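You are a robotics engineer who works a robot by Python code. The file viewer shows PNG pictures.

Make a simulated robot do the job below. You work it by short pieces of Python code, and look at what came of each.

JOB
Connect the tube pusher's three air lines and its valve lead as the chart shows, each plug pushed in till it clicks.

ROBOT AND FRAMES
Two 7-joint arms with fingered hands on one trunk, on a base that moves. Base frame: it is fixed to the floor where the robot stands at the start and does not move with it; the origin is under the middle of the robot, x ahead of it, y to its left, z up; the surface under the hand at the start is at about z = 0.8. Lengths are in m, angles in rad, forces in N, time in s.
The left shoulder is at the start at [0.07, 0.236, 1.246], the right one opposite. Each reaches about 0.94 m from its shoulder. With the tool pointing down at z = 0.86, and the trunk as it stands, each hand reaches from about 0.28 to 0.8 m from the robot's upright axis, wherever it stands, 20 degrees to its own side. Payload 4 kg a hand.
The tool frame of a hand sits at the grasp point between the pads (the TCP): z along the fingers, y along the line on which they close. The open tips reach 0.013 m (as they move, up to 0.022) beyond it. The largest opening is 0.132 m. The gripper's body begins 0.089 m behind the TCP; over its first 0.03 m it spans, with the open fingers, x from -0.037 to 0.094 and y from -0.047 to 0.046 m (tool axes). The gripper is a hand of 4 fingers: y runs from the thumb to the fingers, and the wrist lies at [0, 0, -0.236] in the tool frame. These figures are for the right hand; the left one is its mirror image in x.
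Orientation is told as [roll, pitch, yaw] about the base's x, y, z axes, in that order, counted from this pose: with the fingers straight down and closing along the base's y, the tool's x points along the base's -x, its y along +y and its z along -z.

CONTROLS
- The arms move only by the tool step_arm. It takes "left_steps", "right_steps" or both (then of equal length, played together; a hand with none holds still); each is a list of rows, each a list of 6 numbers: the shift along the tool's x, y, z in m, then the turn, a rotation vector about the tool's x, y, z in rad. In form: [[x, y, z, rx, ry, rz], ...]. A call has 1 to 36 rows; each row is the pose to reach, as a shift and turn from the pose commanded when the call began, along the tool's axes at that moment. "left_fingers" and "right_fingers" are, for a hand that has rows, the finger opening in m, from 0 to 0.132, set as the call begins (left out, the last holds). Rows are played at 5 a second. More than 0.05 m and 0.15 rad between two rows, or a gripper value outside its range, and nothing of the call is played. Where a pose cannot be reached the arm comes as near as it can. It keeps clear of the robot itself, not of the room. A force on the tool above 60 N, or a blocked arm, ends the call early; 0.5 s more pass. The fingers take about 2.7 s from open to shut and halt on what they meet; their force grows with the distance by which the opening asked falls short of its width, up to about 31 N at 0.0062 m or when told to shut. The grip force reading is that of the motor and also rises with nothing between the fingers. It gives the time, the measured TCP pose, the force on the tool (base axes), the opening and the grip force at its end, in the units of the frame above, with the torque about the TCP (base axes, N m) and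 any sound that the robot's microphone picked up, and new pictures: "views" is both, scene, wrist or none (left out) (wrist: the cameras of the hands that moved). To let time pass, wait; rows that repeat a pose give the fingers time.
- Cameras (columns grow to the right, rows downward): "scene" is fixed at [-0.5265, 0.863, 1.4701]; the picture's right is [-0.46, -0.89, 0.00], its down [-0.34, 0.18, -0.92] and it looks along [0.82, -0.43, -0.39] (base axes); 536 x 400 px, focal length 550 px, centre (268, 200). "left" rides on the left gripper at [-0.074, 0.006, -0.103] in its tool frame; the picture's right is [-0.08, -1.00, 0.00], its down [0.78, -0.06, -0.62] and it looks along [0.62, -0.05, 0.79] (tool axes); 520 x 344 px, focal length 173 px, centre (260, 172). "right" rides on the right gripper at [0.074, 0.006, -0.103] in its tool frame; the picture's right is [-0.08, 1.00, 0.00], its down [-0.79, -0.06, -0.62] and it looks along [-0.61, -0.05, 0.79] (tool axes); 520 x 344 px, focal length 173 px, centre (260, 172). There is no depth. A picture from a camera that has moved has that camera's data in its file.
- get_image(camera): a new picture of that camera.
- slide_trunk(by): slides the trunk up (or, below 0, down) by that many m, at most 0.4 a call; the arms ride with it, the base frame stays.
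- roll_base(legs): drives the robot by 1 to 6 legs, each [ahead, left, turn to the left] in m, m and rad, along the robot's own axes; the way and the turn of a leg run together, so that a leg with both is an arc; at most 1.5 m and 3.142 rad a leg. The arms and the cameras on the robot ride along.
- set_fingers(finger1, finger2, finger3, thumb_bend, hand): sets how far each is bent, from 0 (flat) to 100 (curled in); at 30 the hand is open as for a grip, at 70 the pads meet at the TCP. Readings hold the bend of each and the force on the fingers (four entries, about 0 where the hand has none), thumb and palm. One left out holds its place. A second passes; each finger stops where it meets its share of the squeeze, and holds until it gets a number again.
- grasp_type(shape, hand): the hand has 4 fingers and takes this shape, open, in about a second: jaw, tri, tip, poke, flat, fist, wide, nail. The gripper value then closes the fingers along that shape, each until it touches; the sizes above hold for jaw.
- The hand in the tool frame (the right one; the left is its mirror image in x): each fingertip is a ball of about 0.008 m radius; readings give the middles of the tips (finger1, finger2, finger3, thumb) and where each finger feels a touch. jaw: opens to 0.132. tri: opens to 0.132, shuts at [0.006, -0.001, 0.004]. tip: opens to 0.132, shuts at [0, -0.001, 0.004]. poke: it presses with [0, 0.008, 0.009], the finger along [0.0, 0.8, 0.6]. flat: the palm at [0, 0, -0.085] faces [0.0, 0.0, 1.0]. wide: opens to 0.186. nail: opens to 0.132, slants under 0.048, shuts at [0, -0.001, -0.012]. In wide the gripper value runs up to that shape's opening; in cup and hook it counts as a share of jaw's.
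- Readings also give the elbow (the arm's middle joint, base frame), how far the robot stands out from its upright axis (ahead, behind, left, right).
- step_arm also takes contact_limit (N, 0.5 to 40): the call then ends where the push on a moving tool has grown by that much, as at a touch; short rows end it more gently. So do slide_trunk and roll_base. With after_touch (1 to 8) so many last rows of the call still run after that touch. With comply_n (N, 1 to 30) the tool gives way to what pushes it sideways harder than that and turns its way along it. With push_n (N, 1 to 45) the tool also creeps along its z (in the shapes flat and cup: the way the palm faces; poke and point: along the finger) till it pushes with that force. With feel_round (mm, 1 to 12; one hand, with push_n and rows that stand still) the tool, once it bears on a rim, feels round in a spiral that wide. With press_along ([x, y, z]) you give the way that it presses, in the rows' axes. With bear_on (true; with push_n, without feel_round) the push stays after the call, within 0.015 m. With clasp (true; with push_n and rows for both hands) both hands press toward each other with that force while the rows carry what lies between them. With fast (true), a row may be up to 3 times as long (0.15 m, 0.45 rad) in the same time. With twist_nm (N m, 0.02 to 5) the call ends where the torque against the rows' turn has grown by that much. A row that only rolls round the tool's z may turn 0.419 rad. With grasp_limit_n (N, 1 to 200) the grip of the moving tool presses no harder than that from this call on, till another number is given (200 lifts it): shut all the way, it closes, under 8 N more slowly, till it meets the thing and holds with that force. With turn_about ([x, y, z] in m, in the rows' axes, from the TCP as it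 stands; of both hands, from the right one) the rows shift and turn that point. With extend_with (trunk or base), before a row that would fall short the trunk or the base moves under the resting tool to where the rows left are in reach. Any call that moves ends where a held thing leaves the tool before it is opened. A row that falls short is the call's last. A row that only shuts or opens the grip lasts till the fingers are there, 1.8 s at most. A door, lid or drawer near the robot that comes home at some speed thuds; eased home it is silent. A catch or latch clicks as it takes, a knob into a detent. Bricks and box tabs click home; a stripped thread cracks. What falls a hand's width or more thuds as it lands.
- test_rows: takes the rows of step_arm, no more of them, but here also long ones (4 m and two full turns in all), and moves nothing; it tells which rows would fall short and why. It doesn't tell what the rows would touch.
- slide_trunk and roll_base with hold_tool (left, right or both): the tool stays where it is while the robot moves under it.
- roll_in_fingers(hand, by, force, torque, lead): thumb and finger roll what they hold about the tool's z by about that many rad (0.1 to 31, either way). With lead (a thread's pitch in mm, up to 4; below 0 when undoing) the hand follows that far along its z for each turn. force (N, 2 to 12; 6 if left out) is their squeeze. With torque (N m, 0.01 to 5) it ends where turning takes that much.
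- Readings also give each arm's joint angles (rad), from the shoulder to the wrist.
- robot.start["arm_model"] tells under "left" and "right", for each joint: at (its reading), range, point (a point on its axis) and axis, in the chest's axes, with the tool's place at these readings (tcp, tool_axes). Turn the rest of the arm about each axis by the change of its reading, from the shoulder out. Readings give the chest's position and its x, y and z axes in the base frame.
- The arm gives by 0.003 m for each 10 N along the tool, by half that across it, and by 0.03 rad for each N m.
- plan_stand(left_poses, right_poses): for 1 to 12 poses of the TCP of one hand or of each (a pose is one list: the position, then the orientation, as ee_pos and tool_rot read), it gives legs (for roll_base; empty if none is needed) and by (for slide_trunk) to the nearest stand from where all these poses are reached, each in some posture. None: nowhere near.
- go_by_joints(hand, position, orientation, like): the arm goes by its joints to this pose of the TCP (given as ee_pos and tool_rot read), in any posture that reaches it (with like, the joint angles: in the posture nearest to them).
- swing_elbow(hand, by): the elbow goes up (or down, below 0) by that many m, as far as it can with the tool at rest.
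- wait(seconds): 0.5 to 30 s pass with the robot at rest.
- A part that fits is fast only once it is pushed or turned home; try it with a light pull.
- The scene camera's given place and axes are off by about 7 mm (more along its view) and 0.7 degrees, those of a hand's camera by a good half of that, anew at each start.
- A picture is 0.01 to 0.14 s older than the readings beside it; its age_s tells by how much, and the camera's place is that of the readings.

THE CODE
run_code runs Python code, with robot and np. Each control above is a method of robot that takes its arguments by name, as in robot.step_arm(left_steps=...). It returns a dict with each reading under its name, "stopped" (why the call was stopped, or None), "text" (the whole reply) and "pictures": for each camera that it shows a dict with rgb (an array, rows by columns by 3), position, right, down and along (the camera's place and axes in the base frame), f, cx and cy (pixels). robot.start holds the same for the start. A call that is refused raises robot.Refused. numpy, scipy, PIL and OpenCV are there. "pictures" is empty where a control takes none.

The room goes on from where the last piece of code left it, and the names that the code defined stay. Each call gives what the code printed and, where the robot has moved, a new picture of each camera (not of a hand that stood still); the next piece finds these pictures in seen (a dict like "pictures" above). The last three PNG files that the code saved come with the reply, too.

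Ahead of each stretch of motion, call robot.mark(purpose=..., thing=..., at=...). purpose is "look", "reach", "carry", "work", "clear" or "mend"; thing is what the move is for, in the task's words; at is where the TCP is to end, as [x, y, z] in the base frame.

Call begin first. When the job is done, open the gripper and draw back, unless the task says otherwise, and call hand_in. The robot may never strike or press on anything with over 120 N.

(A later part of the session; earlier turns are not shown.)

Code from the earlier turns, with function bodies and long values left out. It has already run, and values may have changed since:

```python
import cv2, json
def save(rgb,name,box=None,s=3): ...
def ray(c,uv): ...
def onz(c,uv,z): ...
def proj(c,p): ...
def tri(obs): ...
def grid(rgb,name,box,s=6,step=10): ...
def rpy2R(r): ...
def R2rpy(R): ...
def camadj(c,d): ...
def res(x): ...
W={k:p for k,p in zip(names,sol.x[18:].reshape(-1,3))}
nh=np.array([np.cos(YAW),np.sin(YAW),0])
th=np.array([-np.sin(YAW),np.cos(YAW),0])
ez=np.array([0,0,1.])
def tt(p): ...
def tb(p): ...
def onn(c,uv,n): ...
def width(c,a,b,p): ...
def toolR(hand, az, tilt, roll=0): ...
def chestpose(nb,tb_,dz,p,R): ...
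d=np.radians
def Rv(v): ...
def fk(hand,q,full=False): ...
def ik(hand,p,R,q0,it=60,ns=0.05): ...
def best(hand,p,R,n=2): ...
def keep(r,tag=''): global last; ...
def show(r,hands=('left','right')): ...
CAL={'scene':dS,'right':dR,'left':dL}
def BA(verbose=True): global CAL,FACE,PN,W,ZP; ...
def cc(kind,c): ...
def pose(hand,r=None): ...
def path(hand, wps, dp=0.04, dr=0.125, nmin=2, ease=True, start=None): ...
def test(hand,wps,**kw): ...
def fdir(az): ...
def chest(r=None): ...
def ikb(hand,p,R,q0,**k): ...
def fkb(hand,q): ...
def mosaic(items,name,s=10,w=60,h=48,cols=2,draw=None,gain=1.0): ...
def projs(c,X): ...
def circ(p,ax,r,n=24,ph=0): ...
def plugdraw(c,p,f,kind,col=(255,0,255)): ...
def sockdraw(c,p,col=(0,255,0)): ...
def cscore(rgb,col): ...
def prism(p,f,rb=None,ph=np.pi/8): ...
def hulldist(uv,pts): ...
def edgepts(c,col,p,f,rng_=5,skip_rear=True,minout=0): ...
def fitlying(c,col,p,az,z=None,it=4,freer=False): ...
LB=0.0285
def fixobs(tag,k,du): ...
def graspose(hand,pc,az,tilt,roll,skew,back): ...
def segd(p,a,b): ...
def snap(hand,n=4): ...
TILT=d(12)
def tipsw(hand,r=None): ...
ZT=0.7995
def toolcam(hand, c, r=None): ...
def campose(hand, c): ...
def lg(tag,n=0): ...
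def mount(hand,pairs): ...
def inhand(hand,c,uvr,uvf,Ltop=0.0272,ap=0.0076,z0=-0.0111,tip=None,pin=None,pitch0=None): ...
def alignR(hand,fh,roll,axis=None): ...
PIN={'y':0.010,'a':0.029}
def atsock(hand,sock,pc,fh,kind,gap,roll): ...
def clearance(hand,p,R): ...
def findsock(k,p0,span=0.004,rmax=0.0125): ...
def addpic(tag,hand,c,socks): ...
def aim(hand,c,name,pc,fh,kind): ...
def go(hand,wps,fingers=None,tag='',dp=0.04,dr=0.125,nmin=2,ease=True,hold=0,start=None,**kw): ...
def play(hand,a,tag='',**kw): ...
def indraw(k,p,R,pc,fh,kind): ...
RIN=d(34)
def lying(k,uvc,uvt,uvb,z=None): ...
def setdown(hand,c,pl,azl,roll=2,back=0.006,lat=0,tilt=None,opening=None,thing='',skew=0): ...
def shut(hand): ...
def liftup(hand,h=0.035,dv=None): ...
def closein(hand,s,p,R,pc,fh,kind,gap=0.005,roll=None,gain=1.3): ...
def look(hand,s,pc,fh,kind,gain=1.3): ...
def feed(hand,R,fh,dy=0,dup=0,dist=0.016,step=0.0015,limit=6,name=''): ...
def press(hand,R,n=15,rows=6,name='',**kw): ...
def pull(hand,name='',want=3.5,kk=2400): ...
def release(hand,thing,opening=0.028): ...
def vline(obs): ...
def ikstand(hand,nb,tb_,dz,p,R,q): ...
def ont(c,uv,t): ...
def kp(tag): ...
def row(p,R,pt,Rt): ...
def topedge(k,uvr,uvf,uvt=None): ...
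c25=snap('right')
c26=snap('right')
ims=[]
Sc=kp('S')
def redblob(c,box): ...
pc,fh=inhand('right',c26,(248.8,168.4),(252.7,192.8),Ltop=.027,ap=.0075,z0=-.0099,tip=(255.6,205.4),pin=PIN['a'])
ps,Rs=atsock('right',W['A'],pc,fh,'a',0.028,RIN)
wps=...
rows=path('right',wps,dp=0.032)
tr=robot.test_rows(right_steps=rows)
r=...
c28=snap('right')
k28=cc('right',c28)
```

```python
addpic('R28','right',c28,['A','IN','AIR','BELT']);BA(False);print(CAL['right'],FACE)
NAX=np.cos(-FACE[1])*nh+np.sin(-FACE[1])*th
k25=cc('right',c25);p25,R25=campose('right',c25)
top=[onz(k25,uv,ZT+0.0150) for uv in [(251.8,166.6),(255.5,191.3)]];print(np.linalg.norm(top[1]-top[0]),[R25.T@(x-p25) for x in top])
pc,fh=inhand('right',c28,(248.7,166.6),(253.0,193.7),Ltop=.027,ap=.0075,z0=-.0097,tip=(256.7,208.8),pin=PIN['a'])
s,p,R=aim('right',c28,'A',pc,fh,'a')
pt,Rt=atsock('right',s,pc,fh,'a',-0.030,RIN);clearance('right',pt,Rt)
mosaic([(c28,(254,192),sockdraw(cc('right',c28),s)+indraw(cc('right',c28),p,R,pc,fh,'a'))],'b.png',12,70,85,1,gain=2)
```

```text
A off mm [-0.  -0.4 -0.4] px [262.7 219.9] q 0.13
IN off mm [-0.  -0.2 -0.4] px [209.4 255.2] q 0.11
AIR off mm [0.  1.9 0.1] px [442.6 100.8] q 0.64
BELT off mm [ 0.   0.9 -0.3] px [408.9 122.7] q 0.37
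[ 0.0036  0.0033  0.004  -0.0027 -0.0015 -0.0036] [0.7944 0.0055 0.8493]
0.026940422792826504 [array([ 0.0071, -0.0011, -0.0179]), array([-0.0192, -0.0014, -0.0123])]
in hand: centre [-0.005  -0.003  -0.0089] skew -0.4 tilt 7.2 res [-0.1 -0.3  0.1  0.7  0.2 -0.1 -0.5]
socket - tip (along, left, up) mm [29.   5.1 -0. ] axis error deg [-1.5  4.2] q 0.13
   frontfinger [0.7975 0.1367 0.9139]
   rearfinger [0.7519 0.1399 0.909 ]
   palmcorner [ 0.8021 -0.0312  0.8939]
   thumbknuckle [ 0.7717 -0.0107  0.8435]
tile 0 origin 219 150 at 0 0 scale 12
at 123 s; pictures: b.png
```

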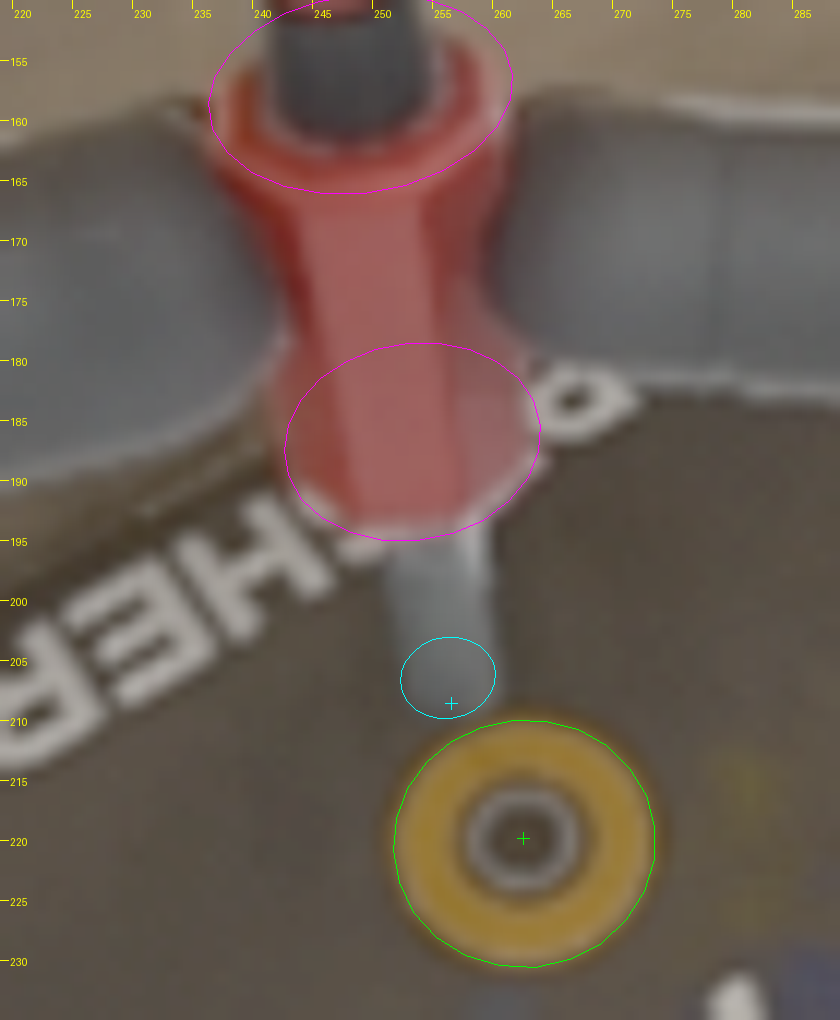

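```python
def look(hand,s,pc,fh,kind,gain=1.3,name='a.png'):
    c=snap(hand);k=cc(hand,c);p,R=campose(hand,c);tip=p+R@(pc+fh*(LB/2+PIN[kind]))
    print('socket - tip',np.round(tt(s-tip)*1e3,1),'px sock',proj(k,s),'tip',proj(k,tip),'axis at face',proj(k,tip+R@fh*((s-tip)@NAX)))
    mosaic([(c,(258,192),sockdraw(k,s)+indraw(k,p,R,pc,fh,kind))],name,13,80,84,1,gain=gain)
    return c,k,p,R
RIN=d(32)
c,k,p,R=closein('right',s,p,R,pc,fh,'a',gap=0.004,gain=1.8)
```

```text
6 rows, t 124.3 stopped None
 tcp [0.7441 0.0594 0.8433] F [-0.8 -0.  -0.5] M [-0.   -0.03  0.02] open 0.1067 ff [0.1, 13.6, 0.0, 0.0, 13.7, 0.0] q [1.354, 0.339, -2.053, 1.349, -0.438, 0.089, 1.07]
 touch [None, [0.0001, 0.0045, -0.0108], None, [0.0001, -0.0104, -0.0122]]
socket - tip [ 3.  -1.1 -0.4] px sock [255.6578 210.7516] tip [256.6663 208.6188] axis at face [256.9473 210.5044]
tile 0 origin 218 150 at 0 0 scale 13
at 124 s; pictures: scene, right, a.png
```

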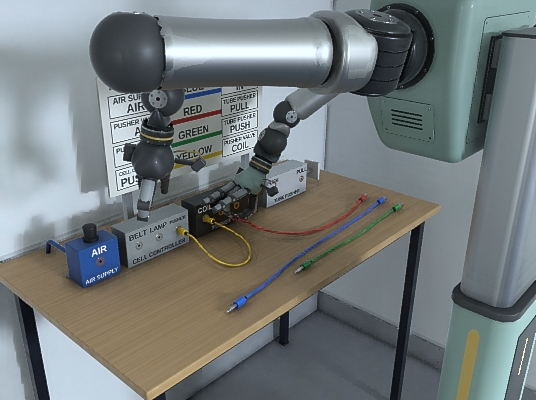

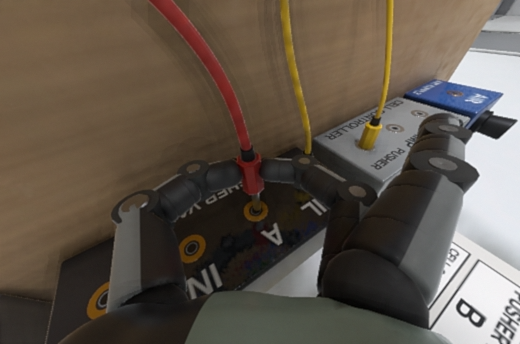

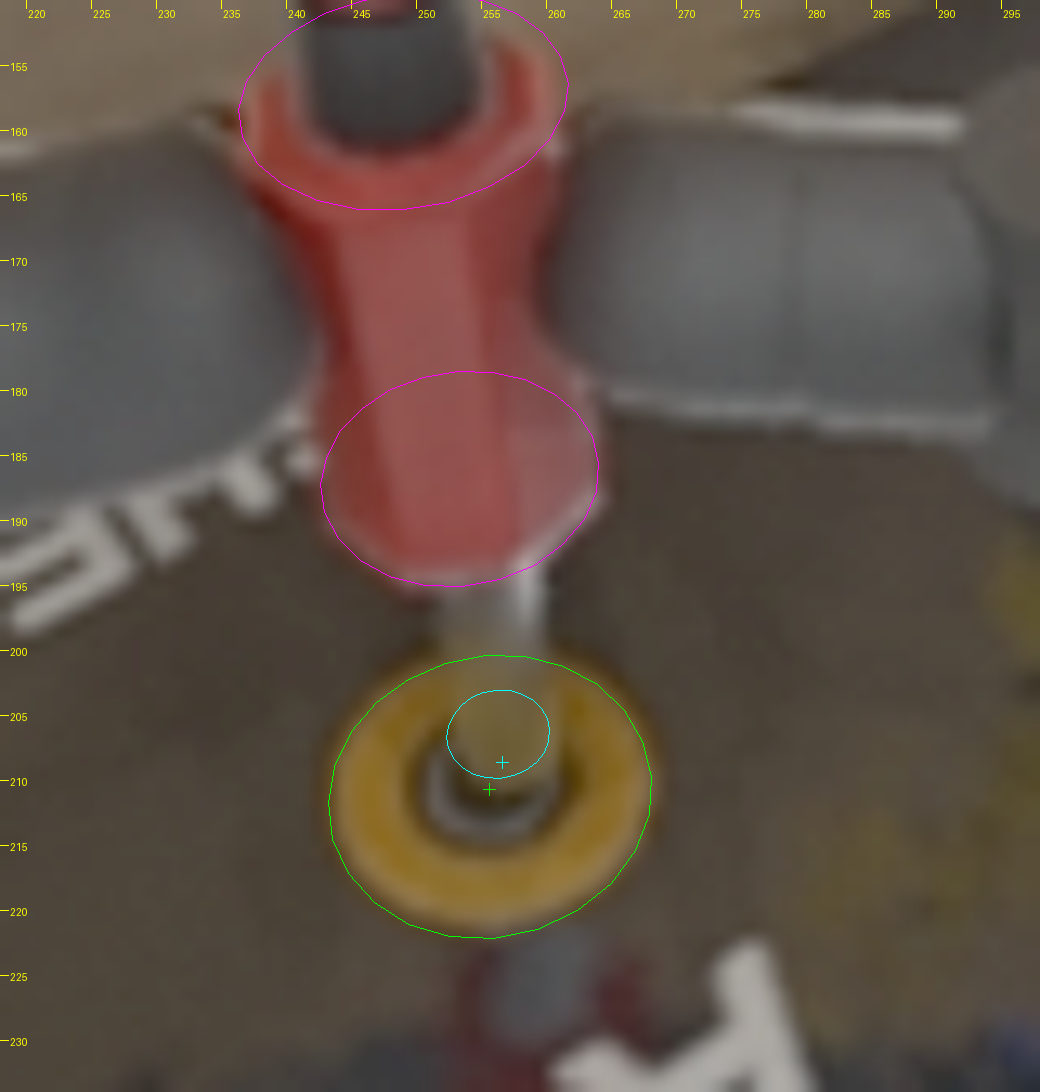

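```python
robot.mark(purpose='work',thing='red air line, plug into valve A',at=[float(x) for x in p+NAX*0.033])
r=feed('right',R,fh,dy=-0.0011,dup=-0.0003,dist=0.036,step=0.0018,name='A')
c,k,p,R=look('right',s,pc,fh,'a',1.8)
```

```text
21 rows, t 127.5 stopped stopped in row 13 (right hand): the force on the tool changed by as much as was asked; the commanded pose now lies on the row's line, as far along as the tool got
 tcp [0.7596 0.0617 0.8422] F [-0.8 -1.7  0.3] M [ 0.02 -0.04 -0.03] open 0.1068 ff [0.0, 13.2, 0.1, 0.0, 14.3, 0.0] q [1.346, 0.312, -2.046, 1.278, -0.447, 0.131, 1.056]
 touch [None, [-0.0007, 0.0054, -0.0104], None, [0.0002, -0.0093, -0.0126]]
  > stopped in row 13 (right hand): the force on the tool changed by as much as was asked; the commanded pose now lies on the row's line, as far along as the tool got
socket - tip [-12.4  -1.4   0.3] px sock [253.9678 201.4688] tip [256.6663 208.6188] axis at face [255.4272 200.3061]
tile 0 origin 218 150 at 0 0 scale 13
at 128 s; pictures: scene, right, a.png
```

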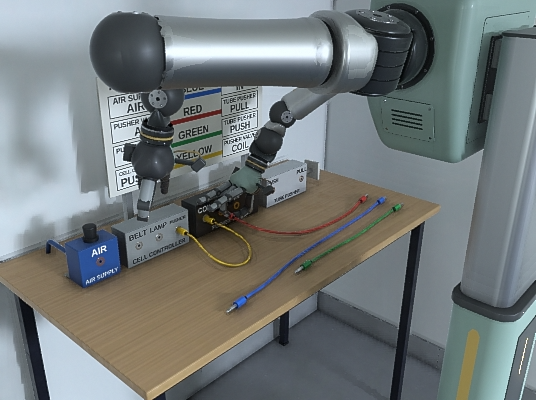

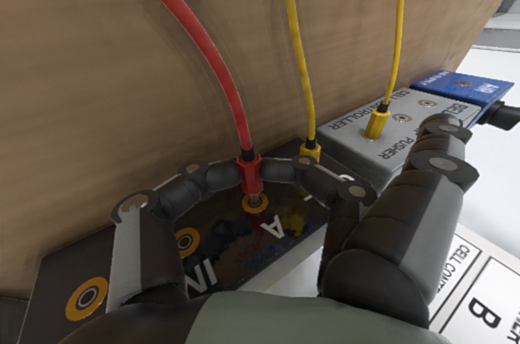

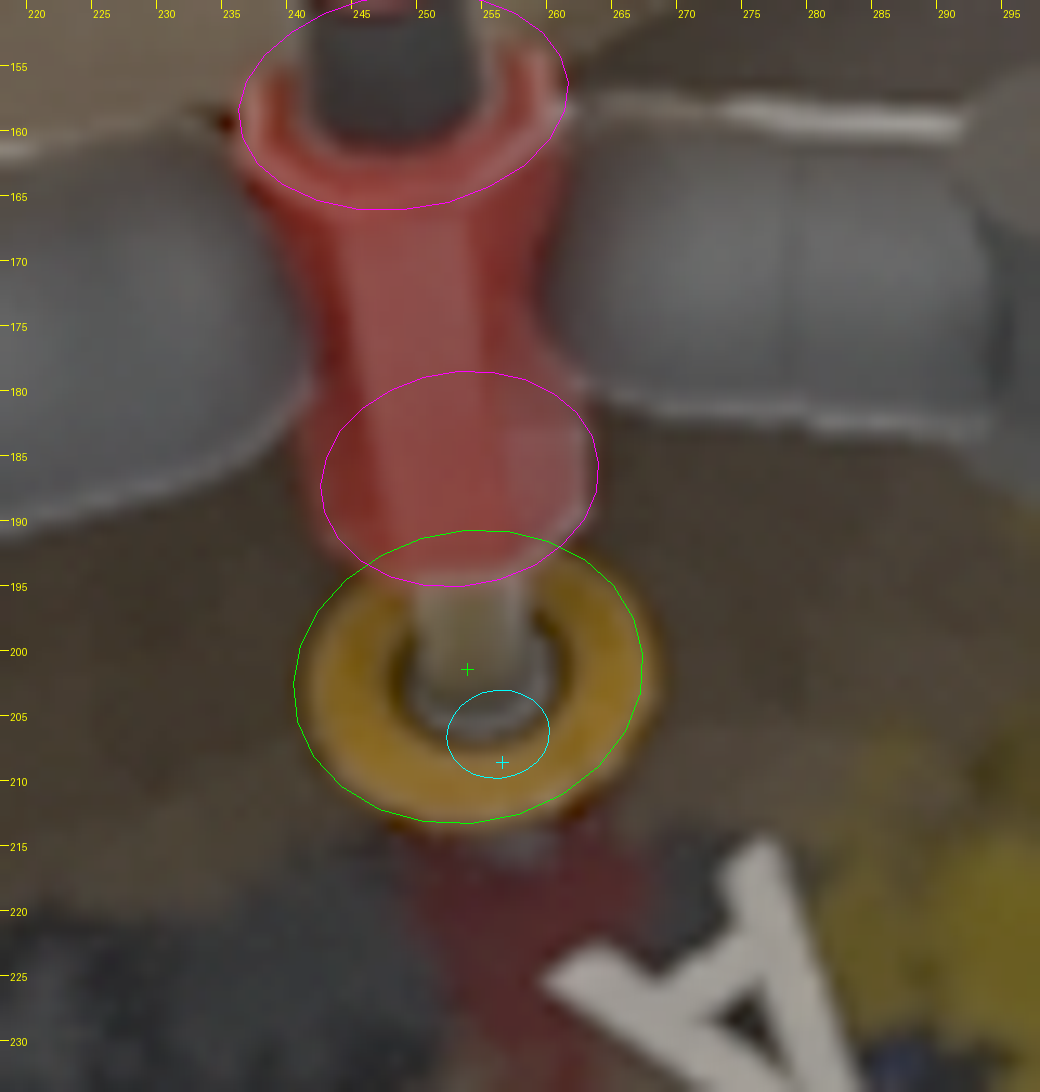

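```python
def press(hand,R,n=18,rows=7,name='',shift=np.zeros(3)):
    rr=[list(map(float,np.r_[shift*min(1,(i+1)/2),0,0,0])) for i in range(rows)]
    return play(hand,{hand+'_steps':rr},'press '+name,push_n=n,press_along=[float(x) for x in R.T@NAX])
r=press('right',R,name='A',shift=R.T@(-th*0.0009))
c,k,p,R=look('right',s,pc,fh,'a',1.8)
```

```text
7 rows, t 129.1 stopped None
 tcp [0.7696 0.0612 0.842 ] F [-16.3  -3.9   1.1] M [-0.02 -0.16 -0.16] open 0.1069 ff [0.0, 13.9, 0.0, 0.0, 16.0, 0.1] q [1.34, 0.286, -2.04, 1.211, -0.457, 0.176, 1.044]
 meanF [-12.   -3.1   1.5]
 touch [None, [-0.0002, 0.0055, -0.0127], None, [0.0001, -0.0101, -0.0124]]
socket - tip [-21.5  -1.4   0.1] px sock [252.6133 194.372 ] tip [256.6663 208.6188] axis at face [254.4065 193.4589]
tile 0 origin 218 150 at 0 0 scale 13
at 129 s; pictures: scene, right, a.png
```

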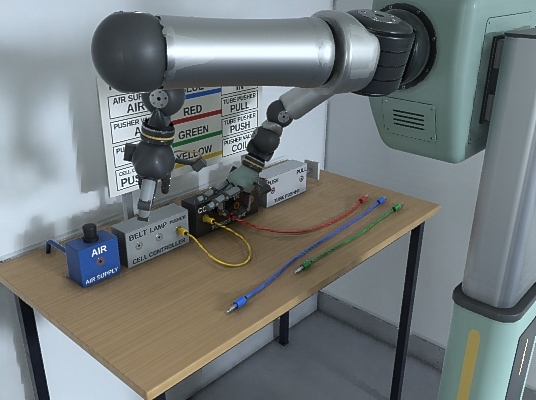

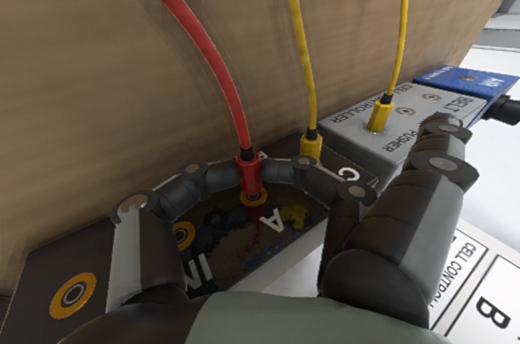

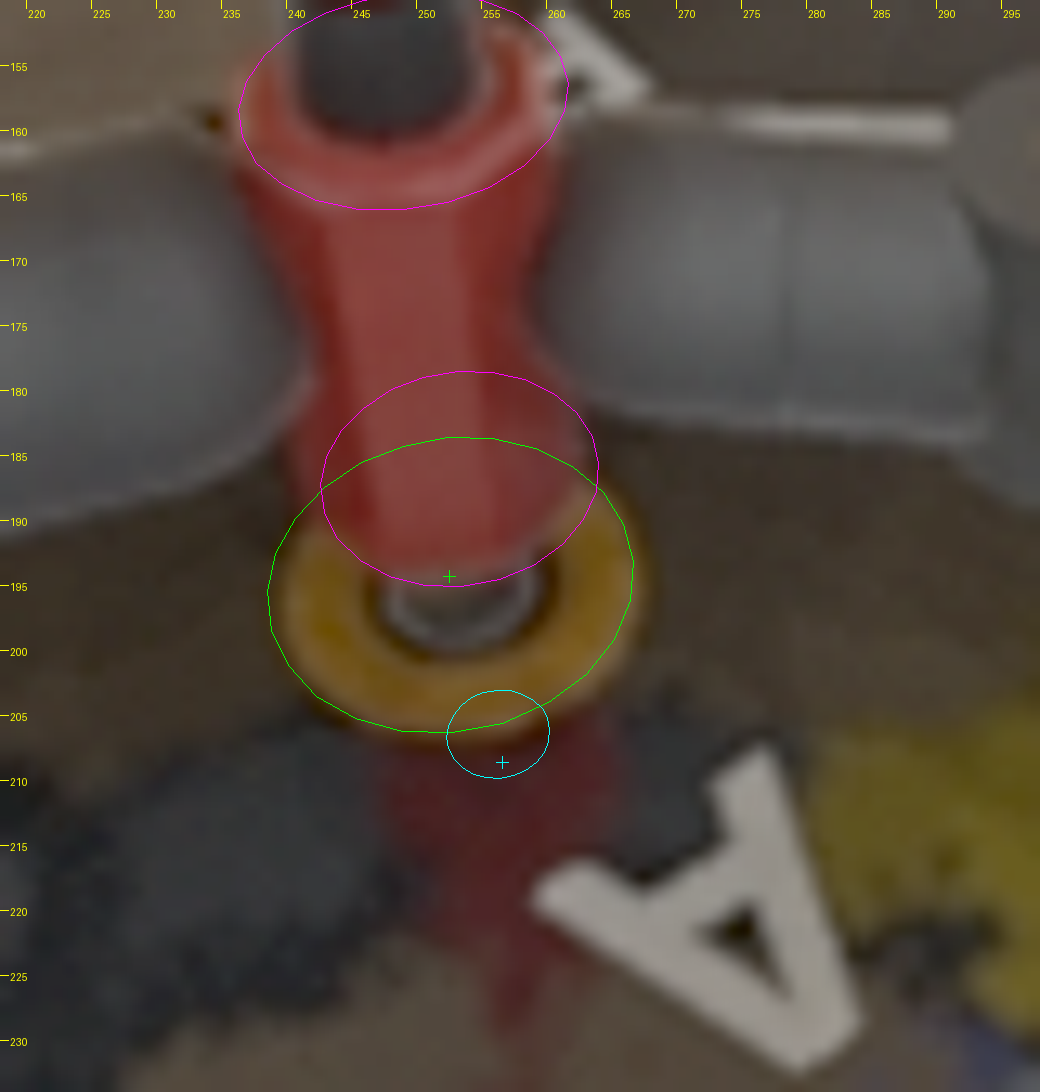

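```python
r=press('right',R,n=22,rows=7,name='A',shift=R.T@(-th*0.0016+ez*0.0004))
c,k,p,R=look('right',s,pc,fh,'a',1.8)
```

```text
7 rows, t 130.7 stopped None
 tcp [0.7796 0.061  0.8427] F [-19.   -1.8   3.3] M [-0.02 -0.17 -0.14] open 0.1069 ff [0.0, 14.8, 0.0, 0.0, 14.9, 0.0] q [1.337, 0.262, -2.039, 1.148, -0.464, 0.216, 1.03]
 meanF [-16.7  -1.5   1.8]
 touch [None, [0.0002, 0.0043, -0.0116], None, [0.0003, -0.0096, -0.0125]]
  > heard: snap
socket - tip [-34.5  -0.8   1.6] px sock [252.7271 184.1835] tip [256.6663 208.6188] axis at face [252.7713 182.4885]
tile 0 origin 218 150 at 0 0 scale 13
at 131 s; pictures: scene, right, a.png
```

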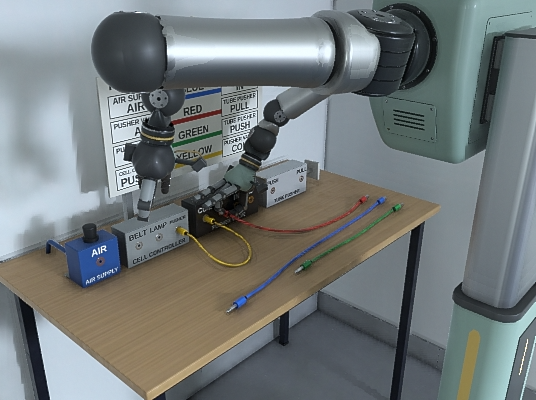

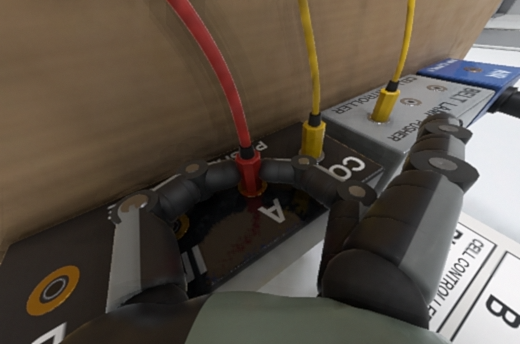

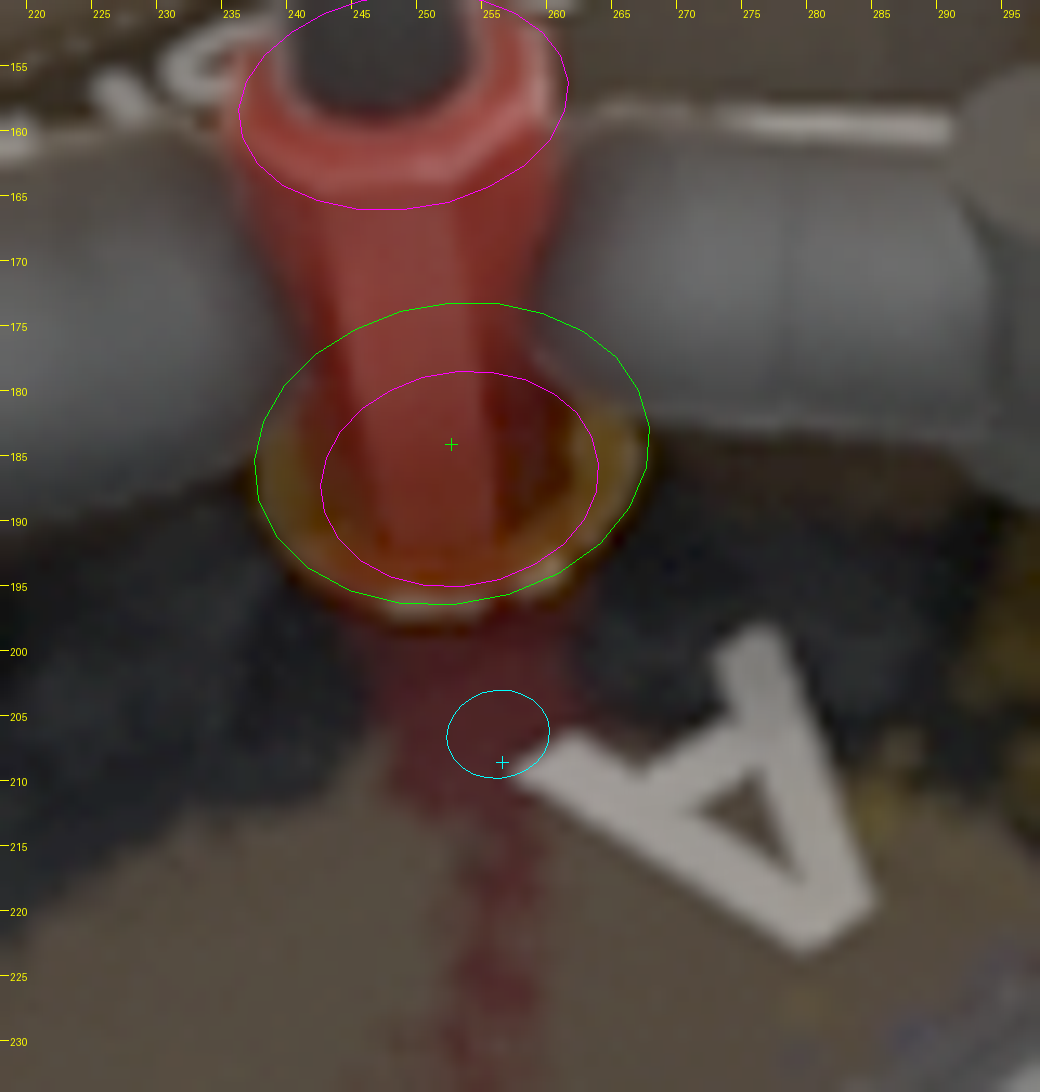

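```python
r=pull('right','A',want=4)
c,k,p,R=look('right',s,pc,fh,'a',1.8)
if np.array(r['right_wrist_force'])@NAX>1.0: release('right','red air line, plug in valve A')
sc=snap('scene');mosaic([(sc,(368,205))],'b.png',14,80,50,1)
```

```text
5 rows, t 131.8 stopped None
 tcp [0.7786 0.0606 0.8429] F [-5.5 -0.3 -0.7] M [ 0.02 -0.04 -0.01] open 0.1069 ff [0.0, 13.3, 0.0, 0.0, 13.9, 0.0] q [1.34, 0.278, -2.033, 1.18, -0.463, 0.194, 1.031]
 touch [None, [-0.0005, 0.0052, -0.0118], None, [0.0, -0.0102, -0.0118]]
 drew back 9.6 moved [-1.  -0.5  0.2]
socket - tip [-33.3  -0.2  -0.3] px sock [252.1157 183.5142] tip [256.6663 208.6188] axis at face [252.9388 183.6121]
tile 0 origin 218 150 at 0 0 scale 13
tile 0 origin 328 180 at 0 0 scale 14
at 132 s; pictures: scene, a.png, b.png
```

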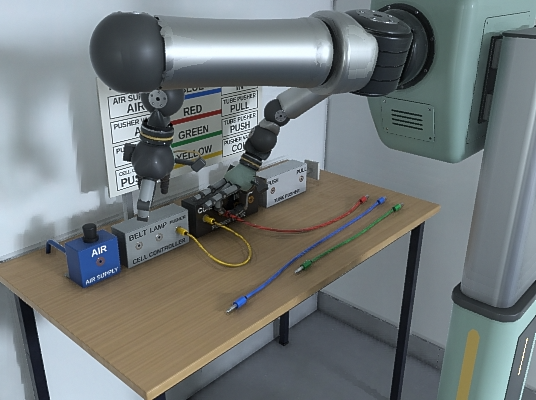

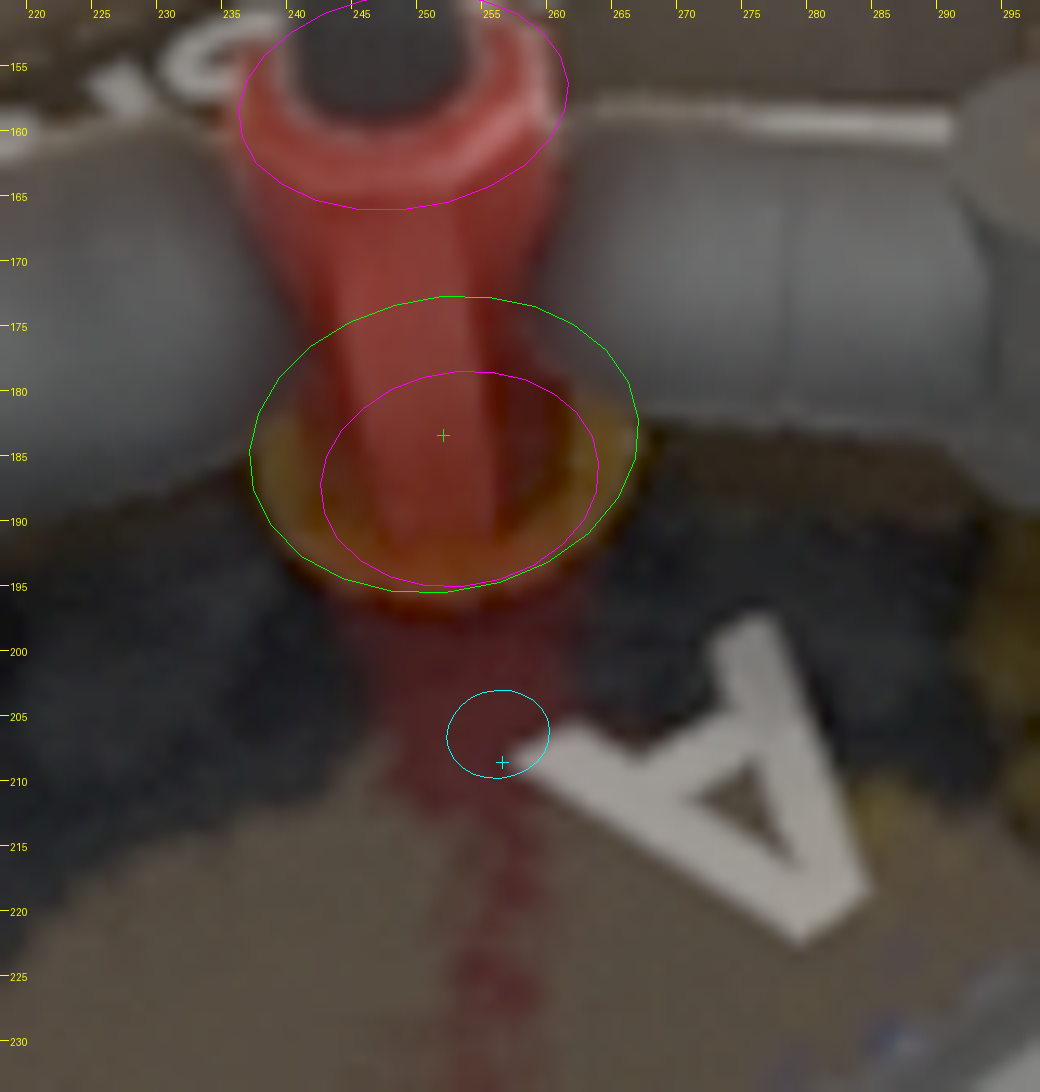

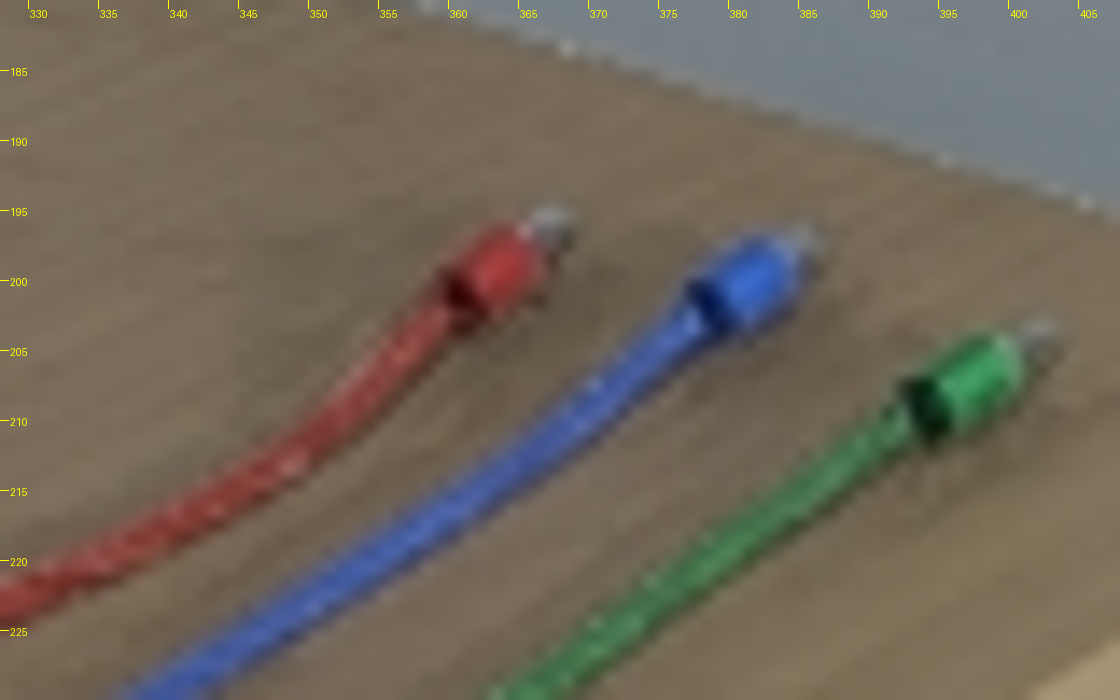

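```python
r=pull('right','A',want=3.5,kk=1500)
c,k,p,R=look('right',s,pc,fh,'a',1.8)
def release(hand,thing,opening=0.028,kk=1600):
    p,R=pose(hand);F=np.array(last[hand+'_wrist_force'])@NAX
    robot.mark(purpose='clear',thing=thing,at=[float(x) for x in p+R@np.array([0,0,-.05])])
    return play(hand,{hand+'_steps':[list(map(float,np.r_[R.T@NAX*max(F,0)/kk,0,0,0]))]*3,hand+'_fingers':opening},'release')
if np.array(r['right_wrist_force'])@NAX>1.0: release('right','red air line, plug in valve A')
Sc=kp('S')
pr,ar=lying(Sc,(363.5,199.2),(368.3,195.3),(359.8,202.2));print(lying(Sc,(381.4,200.1),(386.3,196.6),(377.6,202.8)))
```

```text
5 rows, t 132.9 stopped None
 tcp [0.78   0.0608 0.8439] F [ 3.   1.5 -3.3] M [-0.01  0.01  0.  ] open 0.1077 ff [0.0, 12.0, 0.1, 0.0, 12.1, 0.0] q [1.342, 0.288, -2.03, 1.201, -0.463, 0.178, 1.033]
 touch [None, [-0.0001, 0.0047, -0.0103], None, [0.0005, -0.0101, -0.0113]]
 drew back 6.0 moved [1.5 0.2 1. ]
socket - tip [-33.1   0.5  -2.3] px sock [251.59  181.743] tip [256.6663 208.6188] axis at face [252.9595 183.7508]
tile 0 origin 218 150 at 0 0 scale 13
3 rows, t 134.6 stopped None
 tcp [0.7798 0.0571 0.844 ] F [-0.1 -0.4 -1.2] M [ 0.01 -0.01  0.01] open 0.029 ff [0.1, 0.0, 0.1, 0.1, 0.1, 0.0] q [1.342, 0.288, -2.03, 1.196, -0.464, 0.185, 1.03]
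 meanF [0.2 0.  0. ]
plug [ 0.6113 -0.3763  0.807 ] az -80.7 len 0.0659
plug [ 0.567  -0.4083  0.807 ] az -84.5 len 0.0617
(array([ 0.6717, -0.1925,  0.807 ]), np.float64(-1.4746128976640998))
at 135 s; pictures: scene, right, a.png
```

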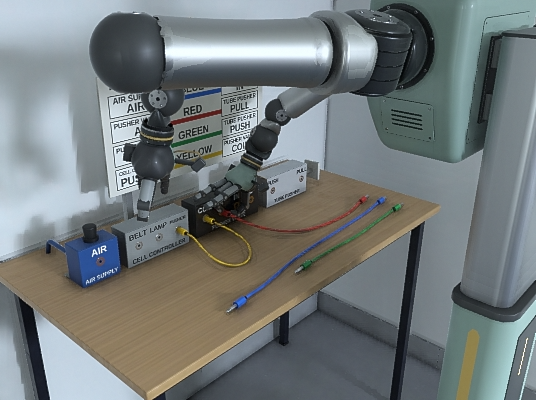

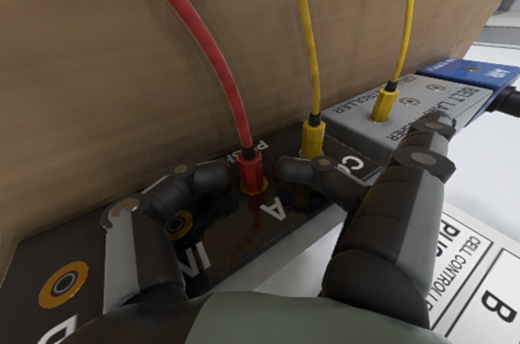

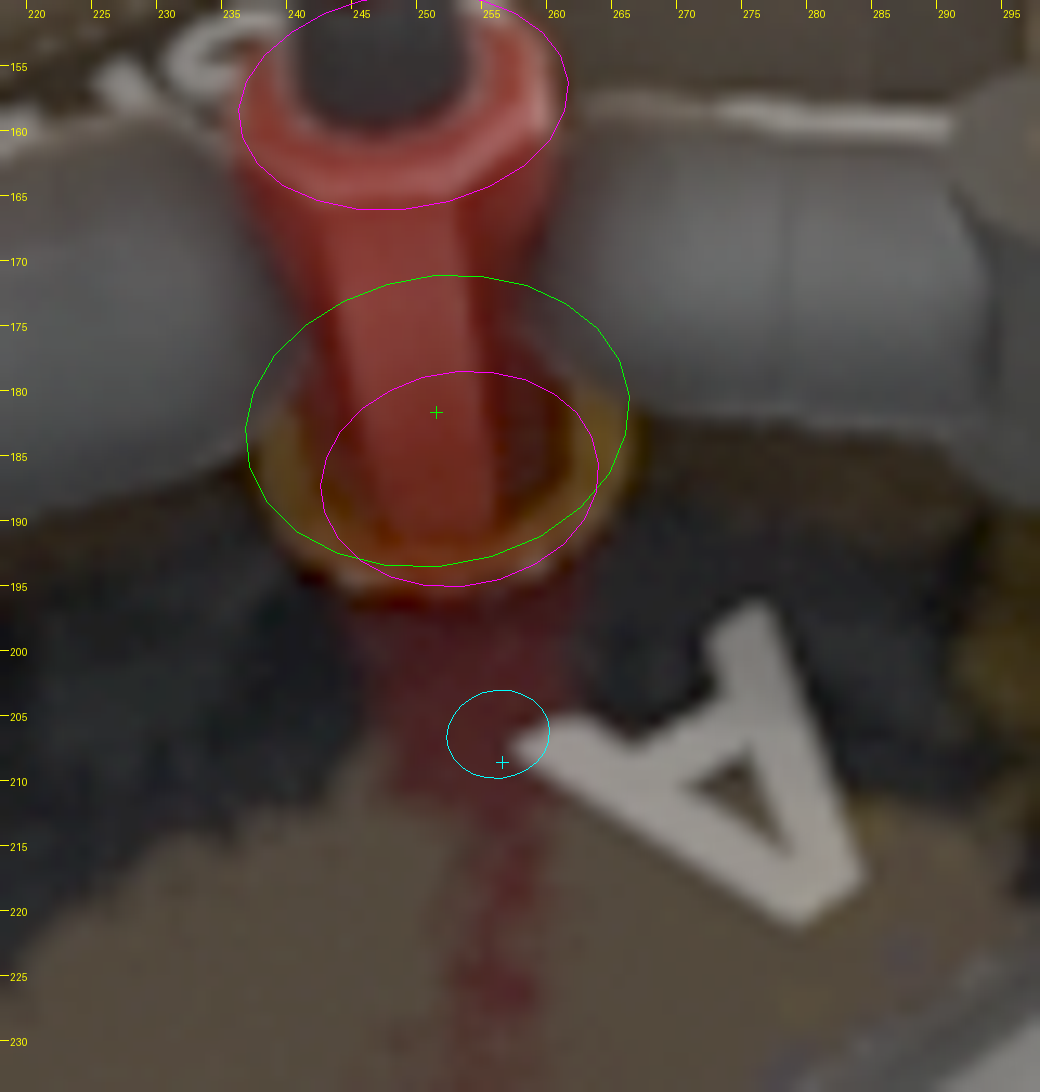

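```python
p,R=pose('right');pr=tb((0.610,-0.372,ZT+.0075));ar=d(-80)
pg,Rg=graspose('right',np.r_[pr[:2],ZT+.0095],ar,TILT,d(2.5),0,0.006)
wps=[(p+R@np.array([0,0,-.05])-nh*0.015,R),(tb((0.665,-0.17,0.935)),toolR('right',d(-45),TILT,d(12))),(pg+ez*0.037+nh*0.005,Rg)]
rows=path('right',wps,dp=0.035);tr=robot.test_rows(right_steps=rows);print(len(rows),tr['text'])
robot.mark(purpose='reach',thing='red air line, second plug',at=[float(x) for x in pg])
if 'fall short' not in tr['text']: r=go('right',wps,dp=0.035,tag='pre red2',fingers=0.032)
c30=snap('right');k30=cc('right',c30)
mosaic([(c30,(235,140),plugdraw(k30,pr,fdir(ar),'a')+plugdraw(k30,W['blueR'],fdir(d(-84)),'a'))],'a.png',9,160,110,1,gain=1.4)
```

```text
17 every row is in reach
right fingertips at the last pose, as now bent (base frame): [[0.779, -0.066, 0.844], [0.722, -0.125, 0.846], [0.803, -0.103, 0.856], [0.682, -0.147, 0.844]]
17 rows, t 139.1 stopped None
 tcp [ 0.6175 -0.3655  0.8319] F [-0.9  0.1 -0.3] M [ 0.02 -0.02 -0.02] open 0.0312 ff [0.0, 0.0, 0.0, 0.0, 0.0, 0.0] q [1.473, 0.977, -2.152, 1.784, -1.009, -0.387, 2.175]
tile 0 origin 155 85 at 0 0 scale 9
at 139 s; pictures: scene, right, a.png
```

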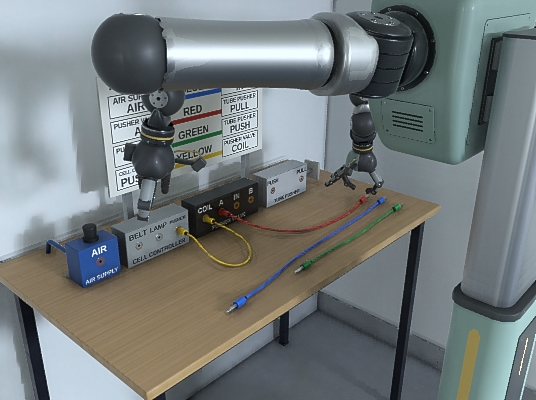

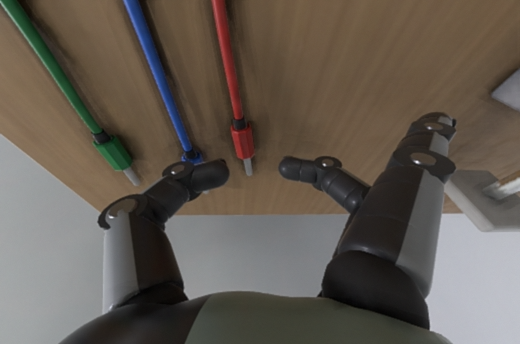

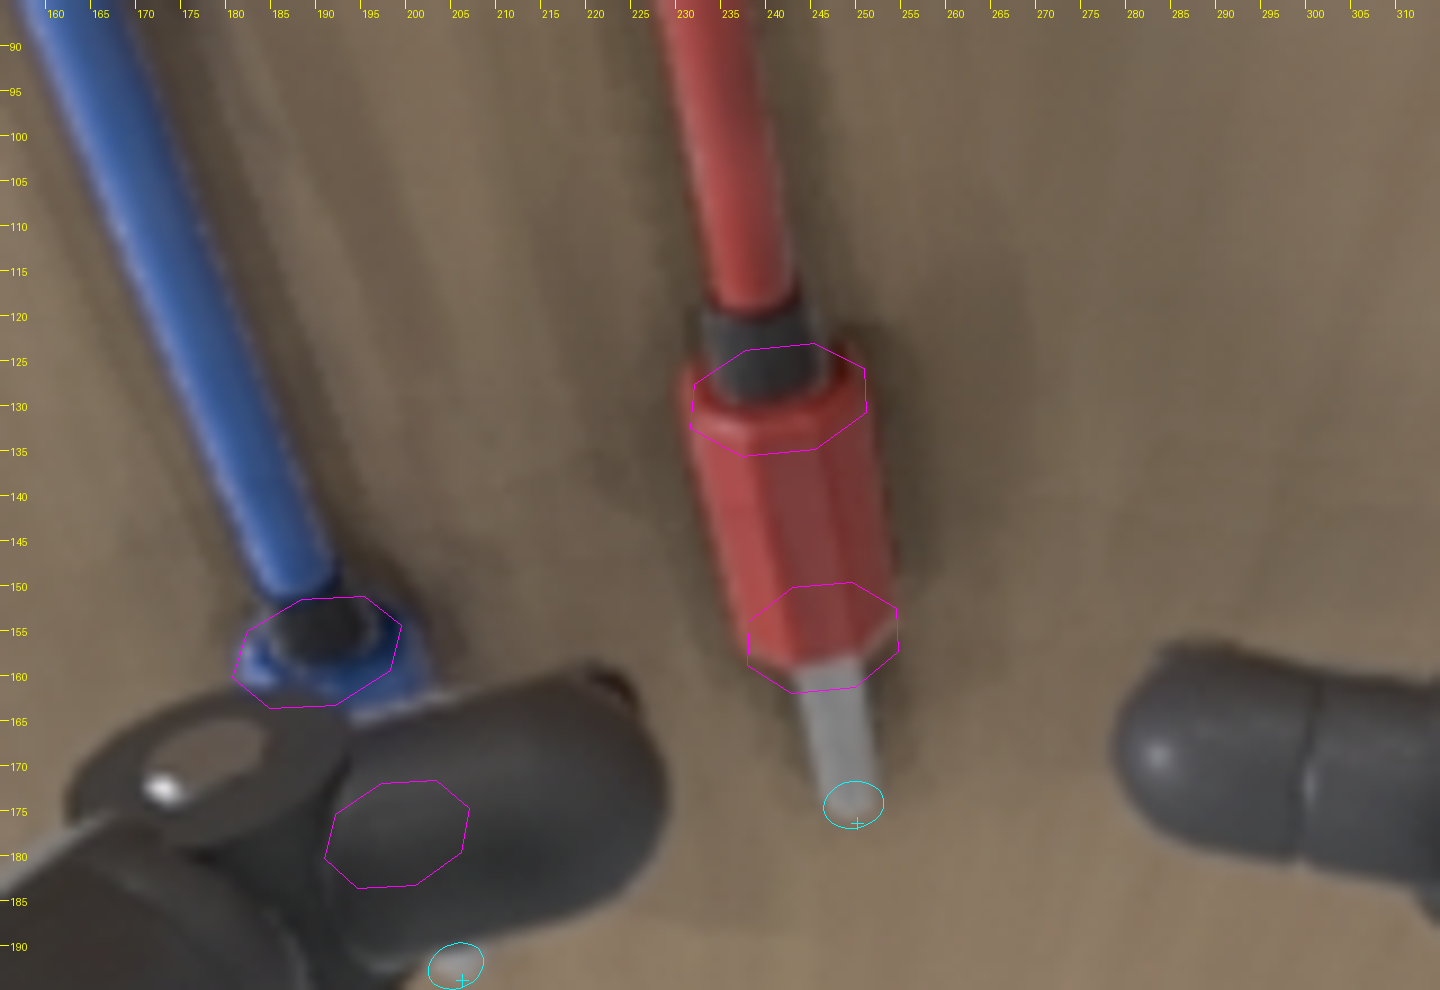

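```python
pr,ar=topedge(k30,(241.5,133.3),(246.3,159.0),(249.1,174.8))
bl=[onz(k30,uv,ZT+z) for uv,z in [((163,90),.004),((175,120),.006),((187,149),.0073)]];print([tt(b) for b in bl])
side=np.cross(ez,fdir(ar));print('blue lateral',[(round((b-pr)@side,4),round((b-pr)@fdir(ar),4)) for b in bl])
p,R=campose('right',c30)
pg,Rg=graspose('right',np.r_[pr[:2],ZT+.0095],ar,TILT,d(2.5),0,0.007)
rows=path('right',[(pg+side*0.007+ez*0.012,Rg)],dp=0.01,start=(p,R))
rows+=[row(p,R,pg+side*a+ez*b,Rg) for a,b in [(.009,.009),(.0115,.0065),(.014,.004),(.0155,.0025),(.016,.002)]]
r=play('right',dict(right_steps=rows),'down slant',contact_limit=5)
r=play('right',{'right_steps':[[0]*6]*4},'touch',push_n=3);print([tt(t) for t in tipsw('right')])
c31=snap('right');k31=cc('right',c31)
mosaic([(c31,(235,175))],'a.png',9,160,100,1,gain=1.4)
```

```text
plug [ 0.6098 -0.3693  0.807 ] az -80.1 top len 0.0269
 by tip: az -81.5 len 0.0441
[array([ 0.5573, -0.3336,  0.8035]), array([ 0.5598, -0.354 ,  0.8055]), array([ 0.5628, -0.3807,  0.8068])]
blue lateral [(np.float64(-0.0456), np.float64(-0.0442)), (np.float64(-0.0466), np.float64(-0.0237)), (np.float64(-0.0482), np.float64(0.0031))]
10 rows, t 141.4 stopped None
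 tcp [ 0.6254 -0.3638  0.8007] F [-0.2  0.4  0.5] M [-0.01  0.03  0.  ] open 0.0313 ff [0.0, 0.0, 0.1, 0.0, 0.0, 0.1] q [1.396, 0.918, -2.145, 1.681, -0.946, -0.382, 2.152]
4 rows, t 142.7 stopped None
 tcp [ 0.6255 -0.3642  0.7987] F [-0.6  0.1  1.5] M [-0.01  0.08  0.01] open 0.0317 ff [0.1, 0.0, 0.0, 0.0, 1.8, 0.0] q [1.391, 0.915, -2.145, 1.67, -0.941, -0.379, 2.145]
 meanF [-0.5 -0.1  1.4]
 touch [None, None, None, [0.0057, -0.0202, -0.0046]]
[array([ 0.7205, -0.3229,  0.8091]), array([ 0.6483, -0.3578,  0.8104]), array([ 0.7295, -0.3663,  0.8202]), array([ 0.5987, -0.3658,  0.8106])]
tile 0 origin 155 125 at 0 0 scale 9
at 143 s; pictures: scene, right, a.png
```

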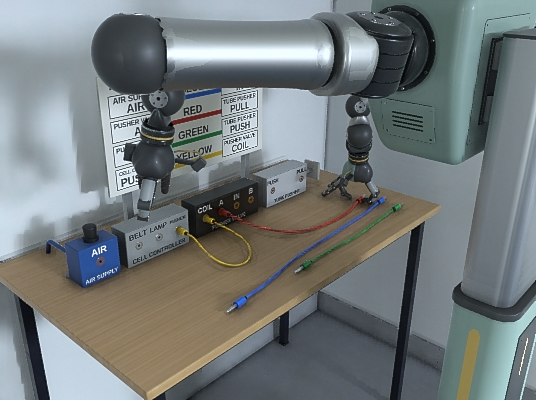

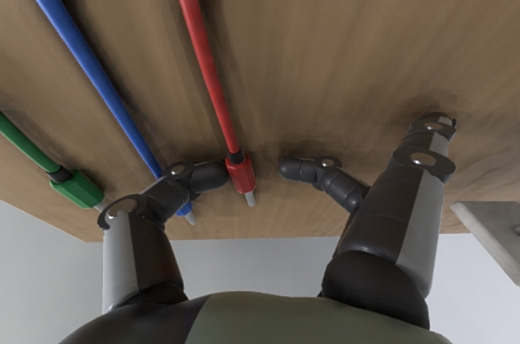

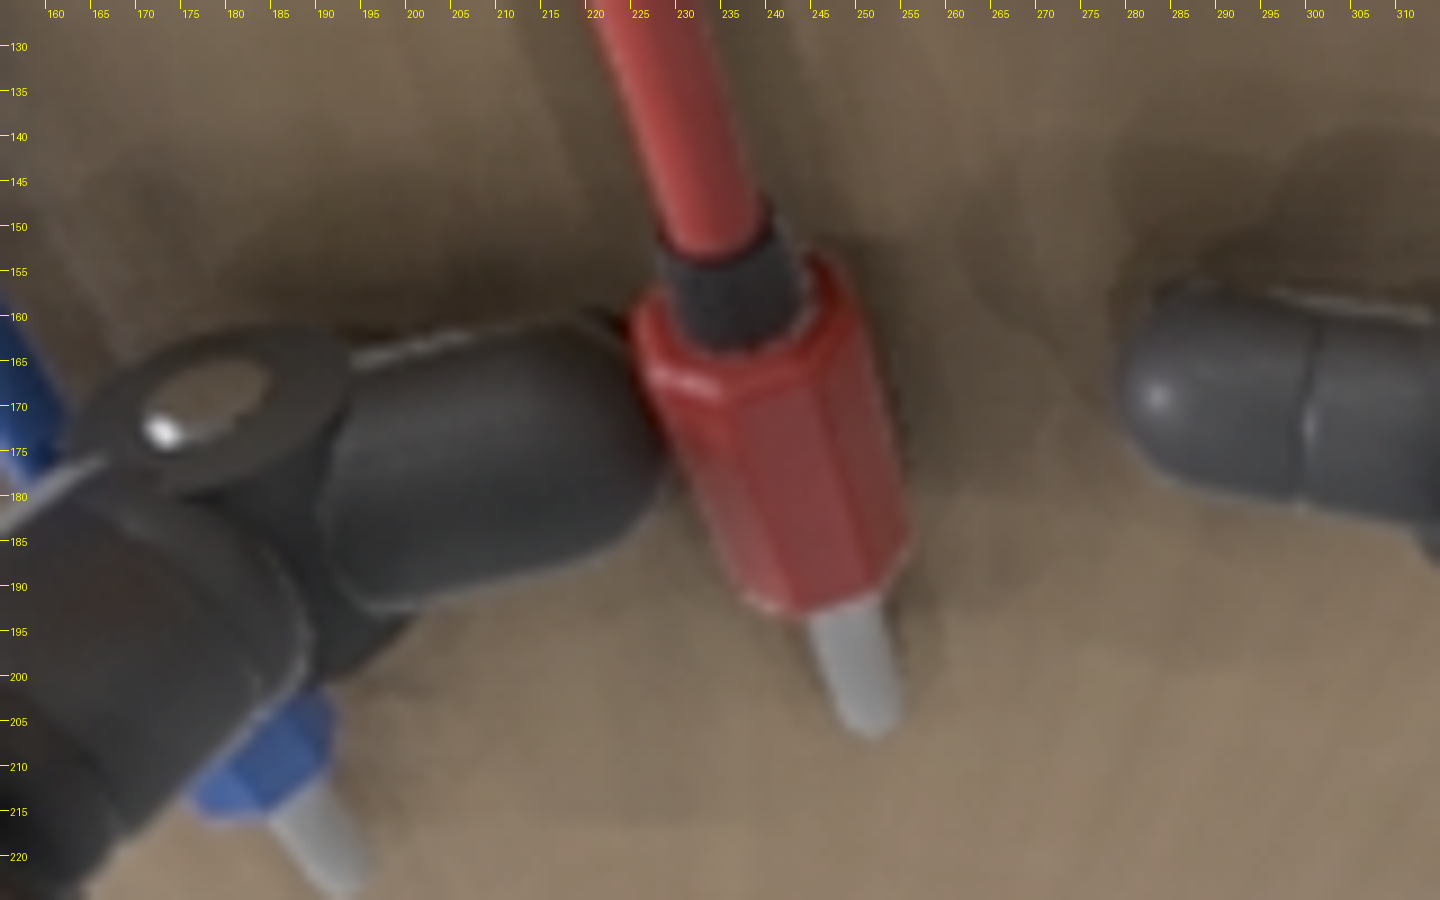

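```python
def shut(hand,yaw=0):
    p,R=pose(hand);rv=R.T@ez*d(yaw)
    rows=[list(map(float,np.r_[0,0,0,rv*min(1,(i+1)/3)])) for i in range(5)]
    r=play(hand,{hand+'_steps':rows,hand+'_fingers':0.0},'shut',push_n=3,grasp_limit_n=8)
    print([tt(t) for t in tipsw(hand)[[1,3]]]);return r
shut('right',4)
c32=snap('right')
mosaic([(c32,(254,182))],'a.png',12,75,80,1,gain=1.5)
```

```text
5 rows, t 144.2 stopped None
 tcp [ 0.6276 -0.3639  0.7985] F [1.3 0.6 3.4] M [ 0.15 -0.18  0.04] open 0.0121 ff [2.7, 3.7, 0.1, 0.1, 3.6, 0.0] q [1.395, 0.922, -2.154, 1.677, -0.92, -0.384, 2.066]
 meanF [-0.6  0.4  2. ]
 touch [[0.024, 0.0992, -0.0022], [0.0004, 0.0053, -0.0113], None, [0.0001, -0.0116, -0.0119]]
[array([ 0.637 , -0.3583,  0.8103]), array([ 0.6087, -0.3656,  0.8099])]
tile 0 origin 216 142 at 0 0 scale 12
at 144 s; pictures: scene, right, a.png
```

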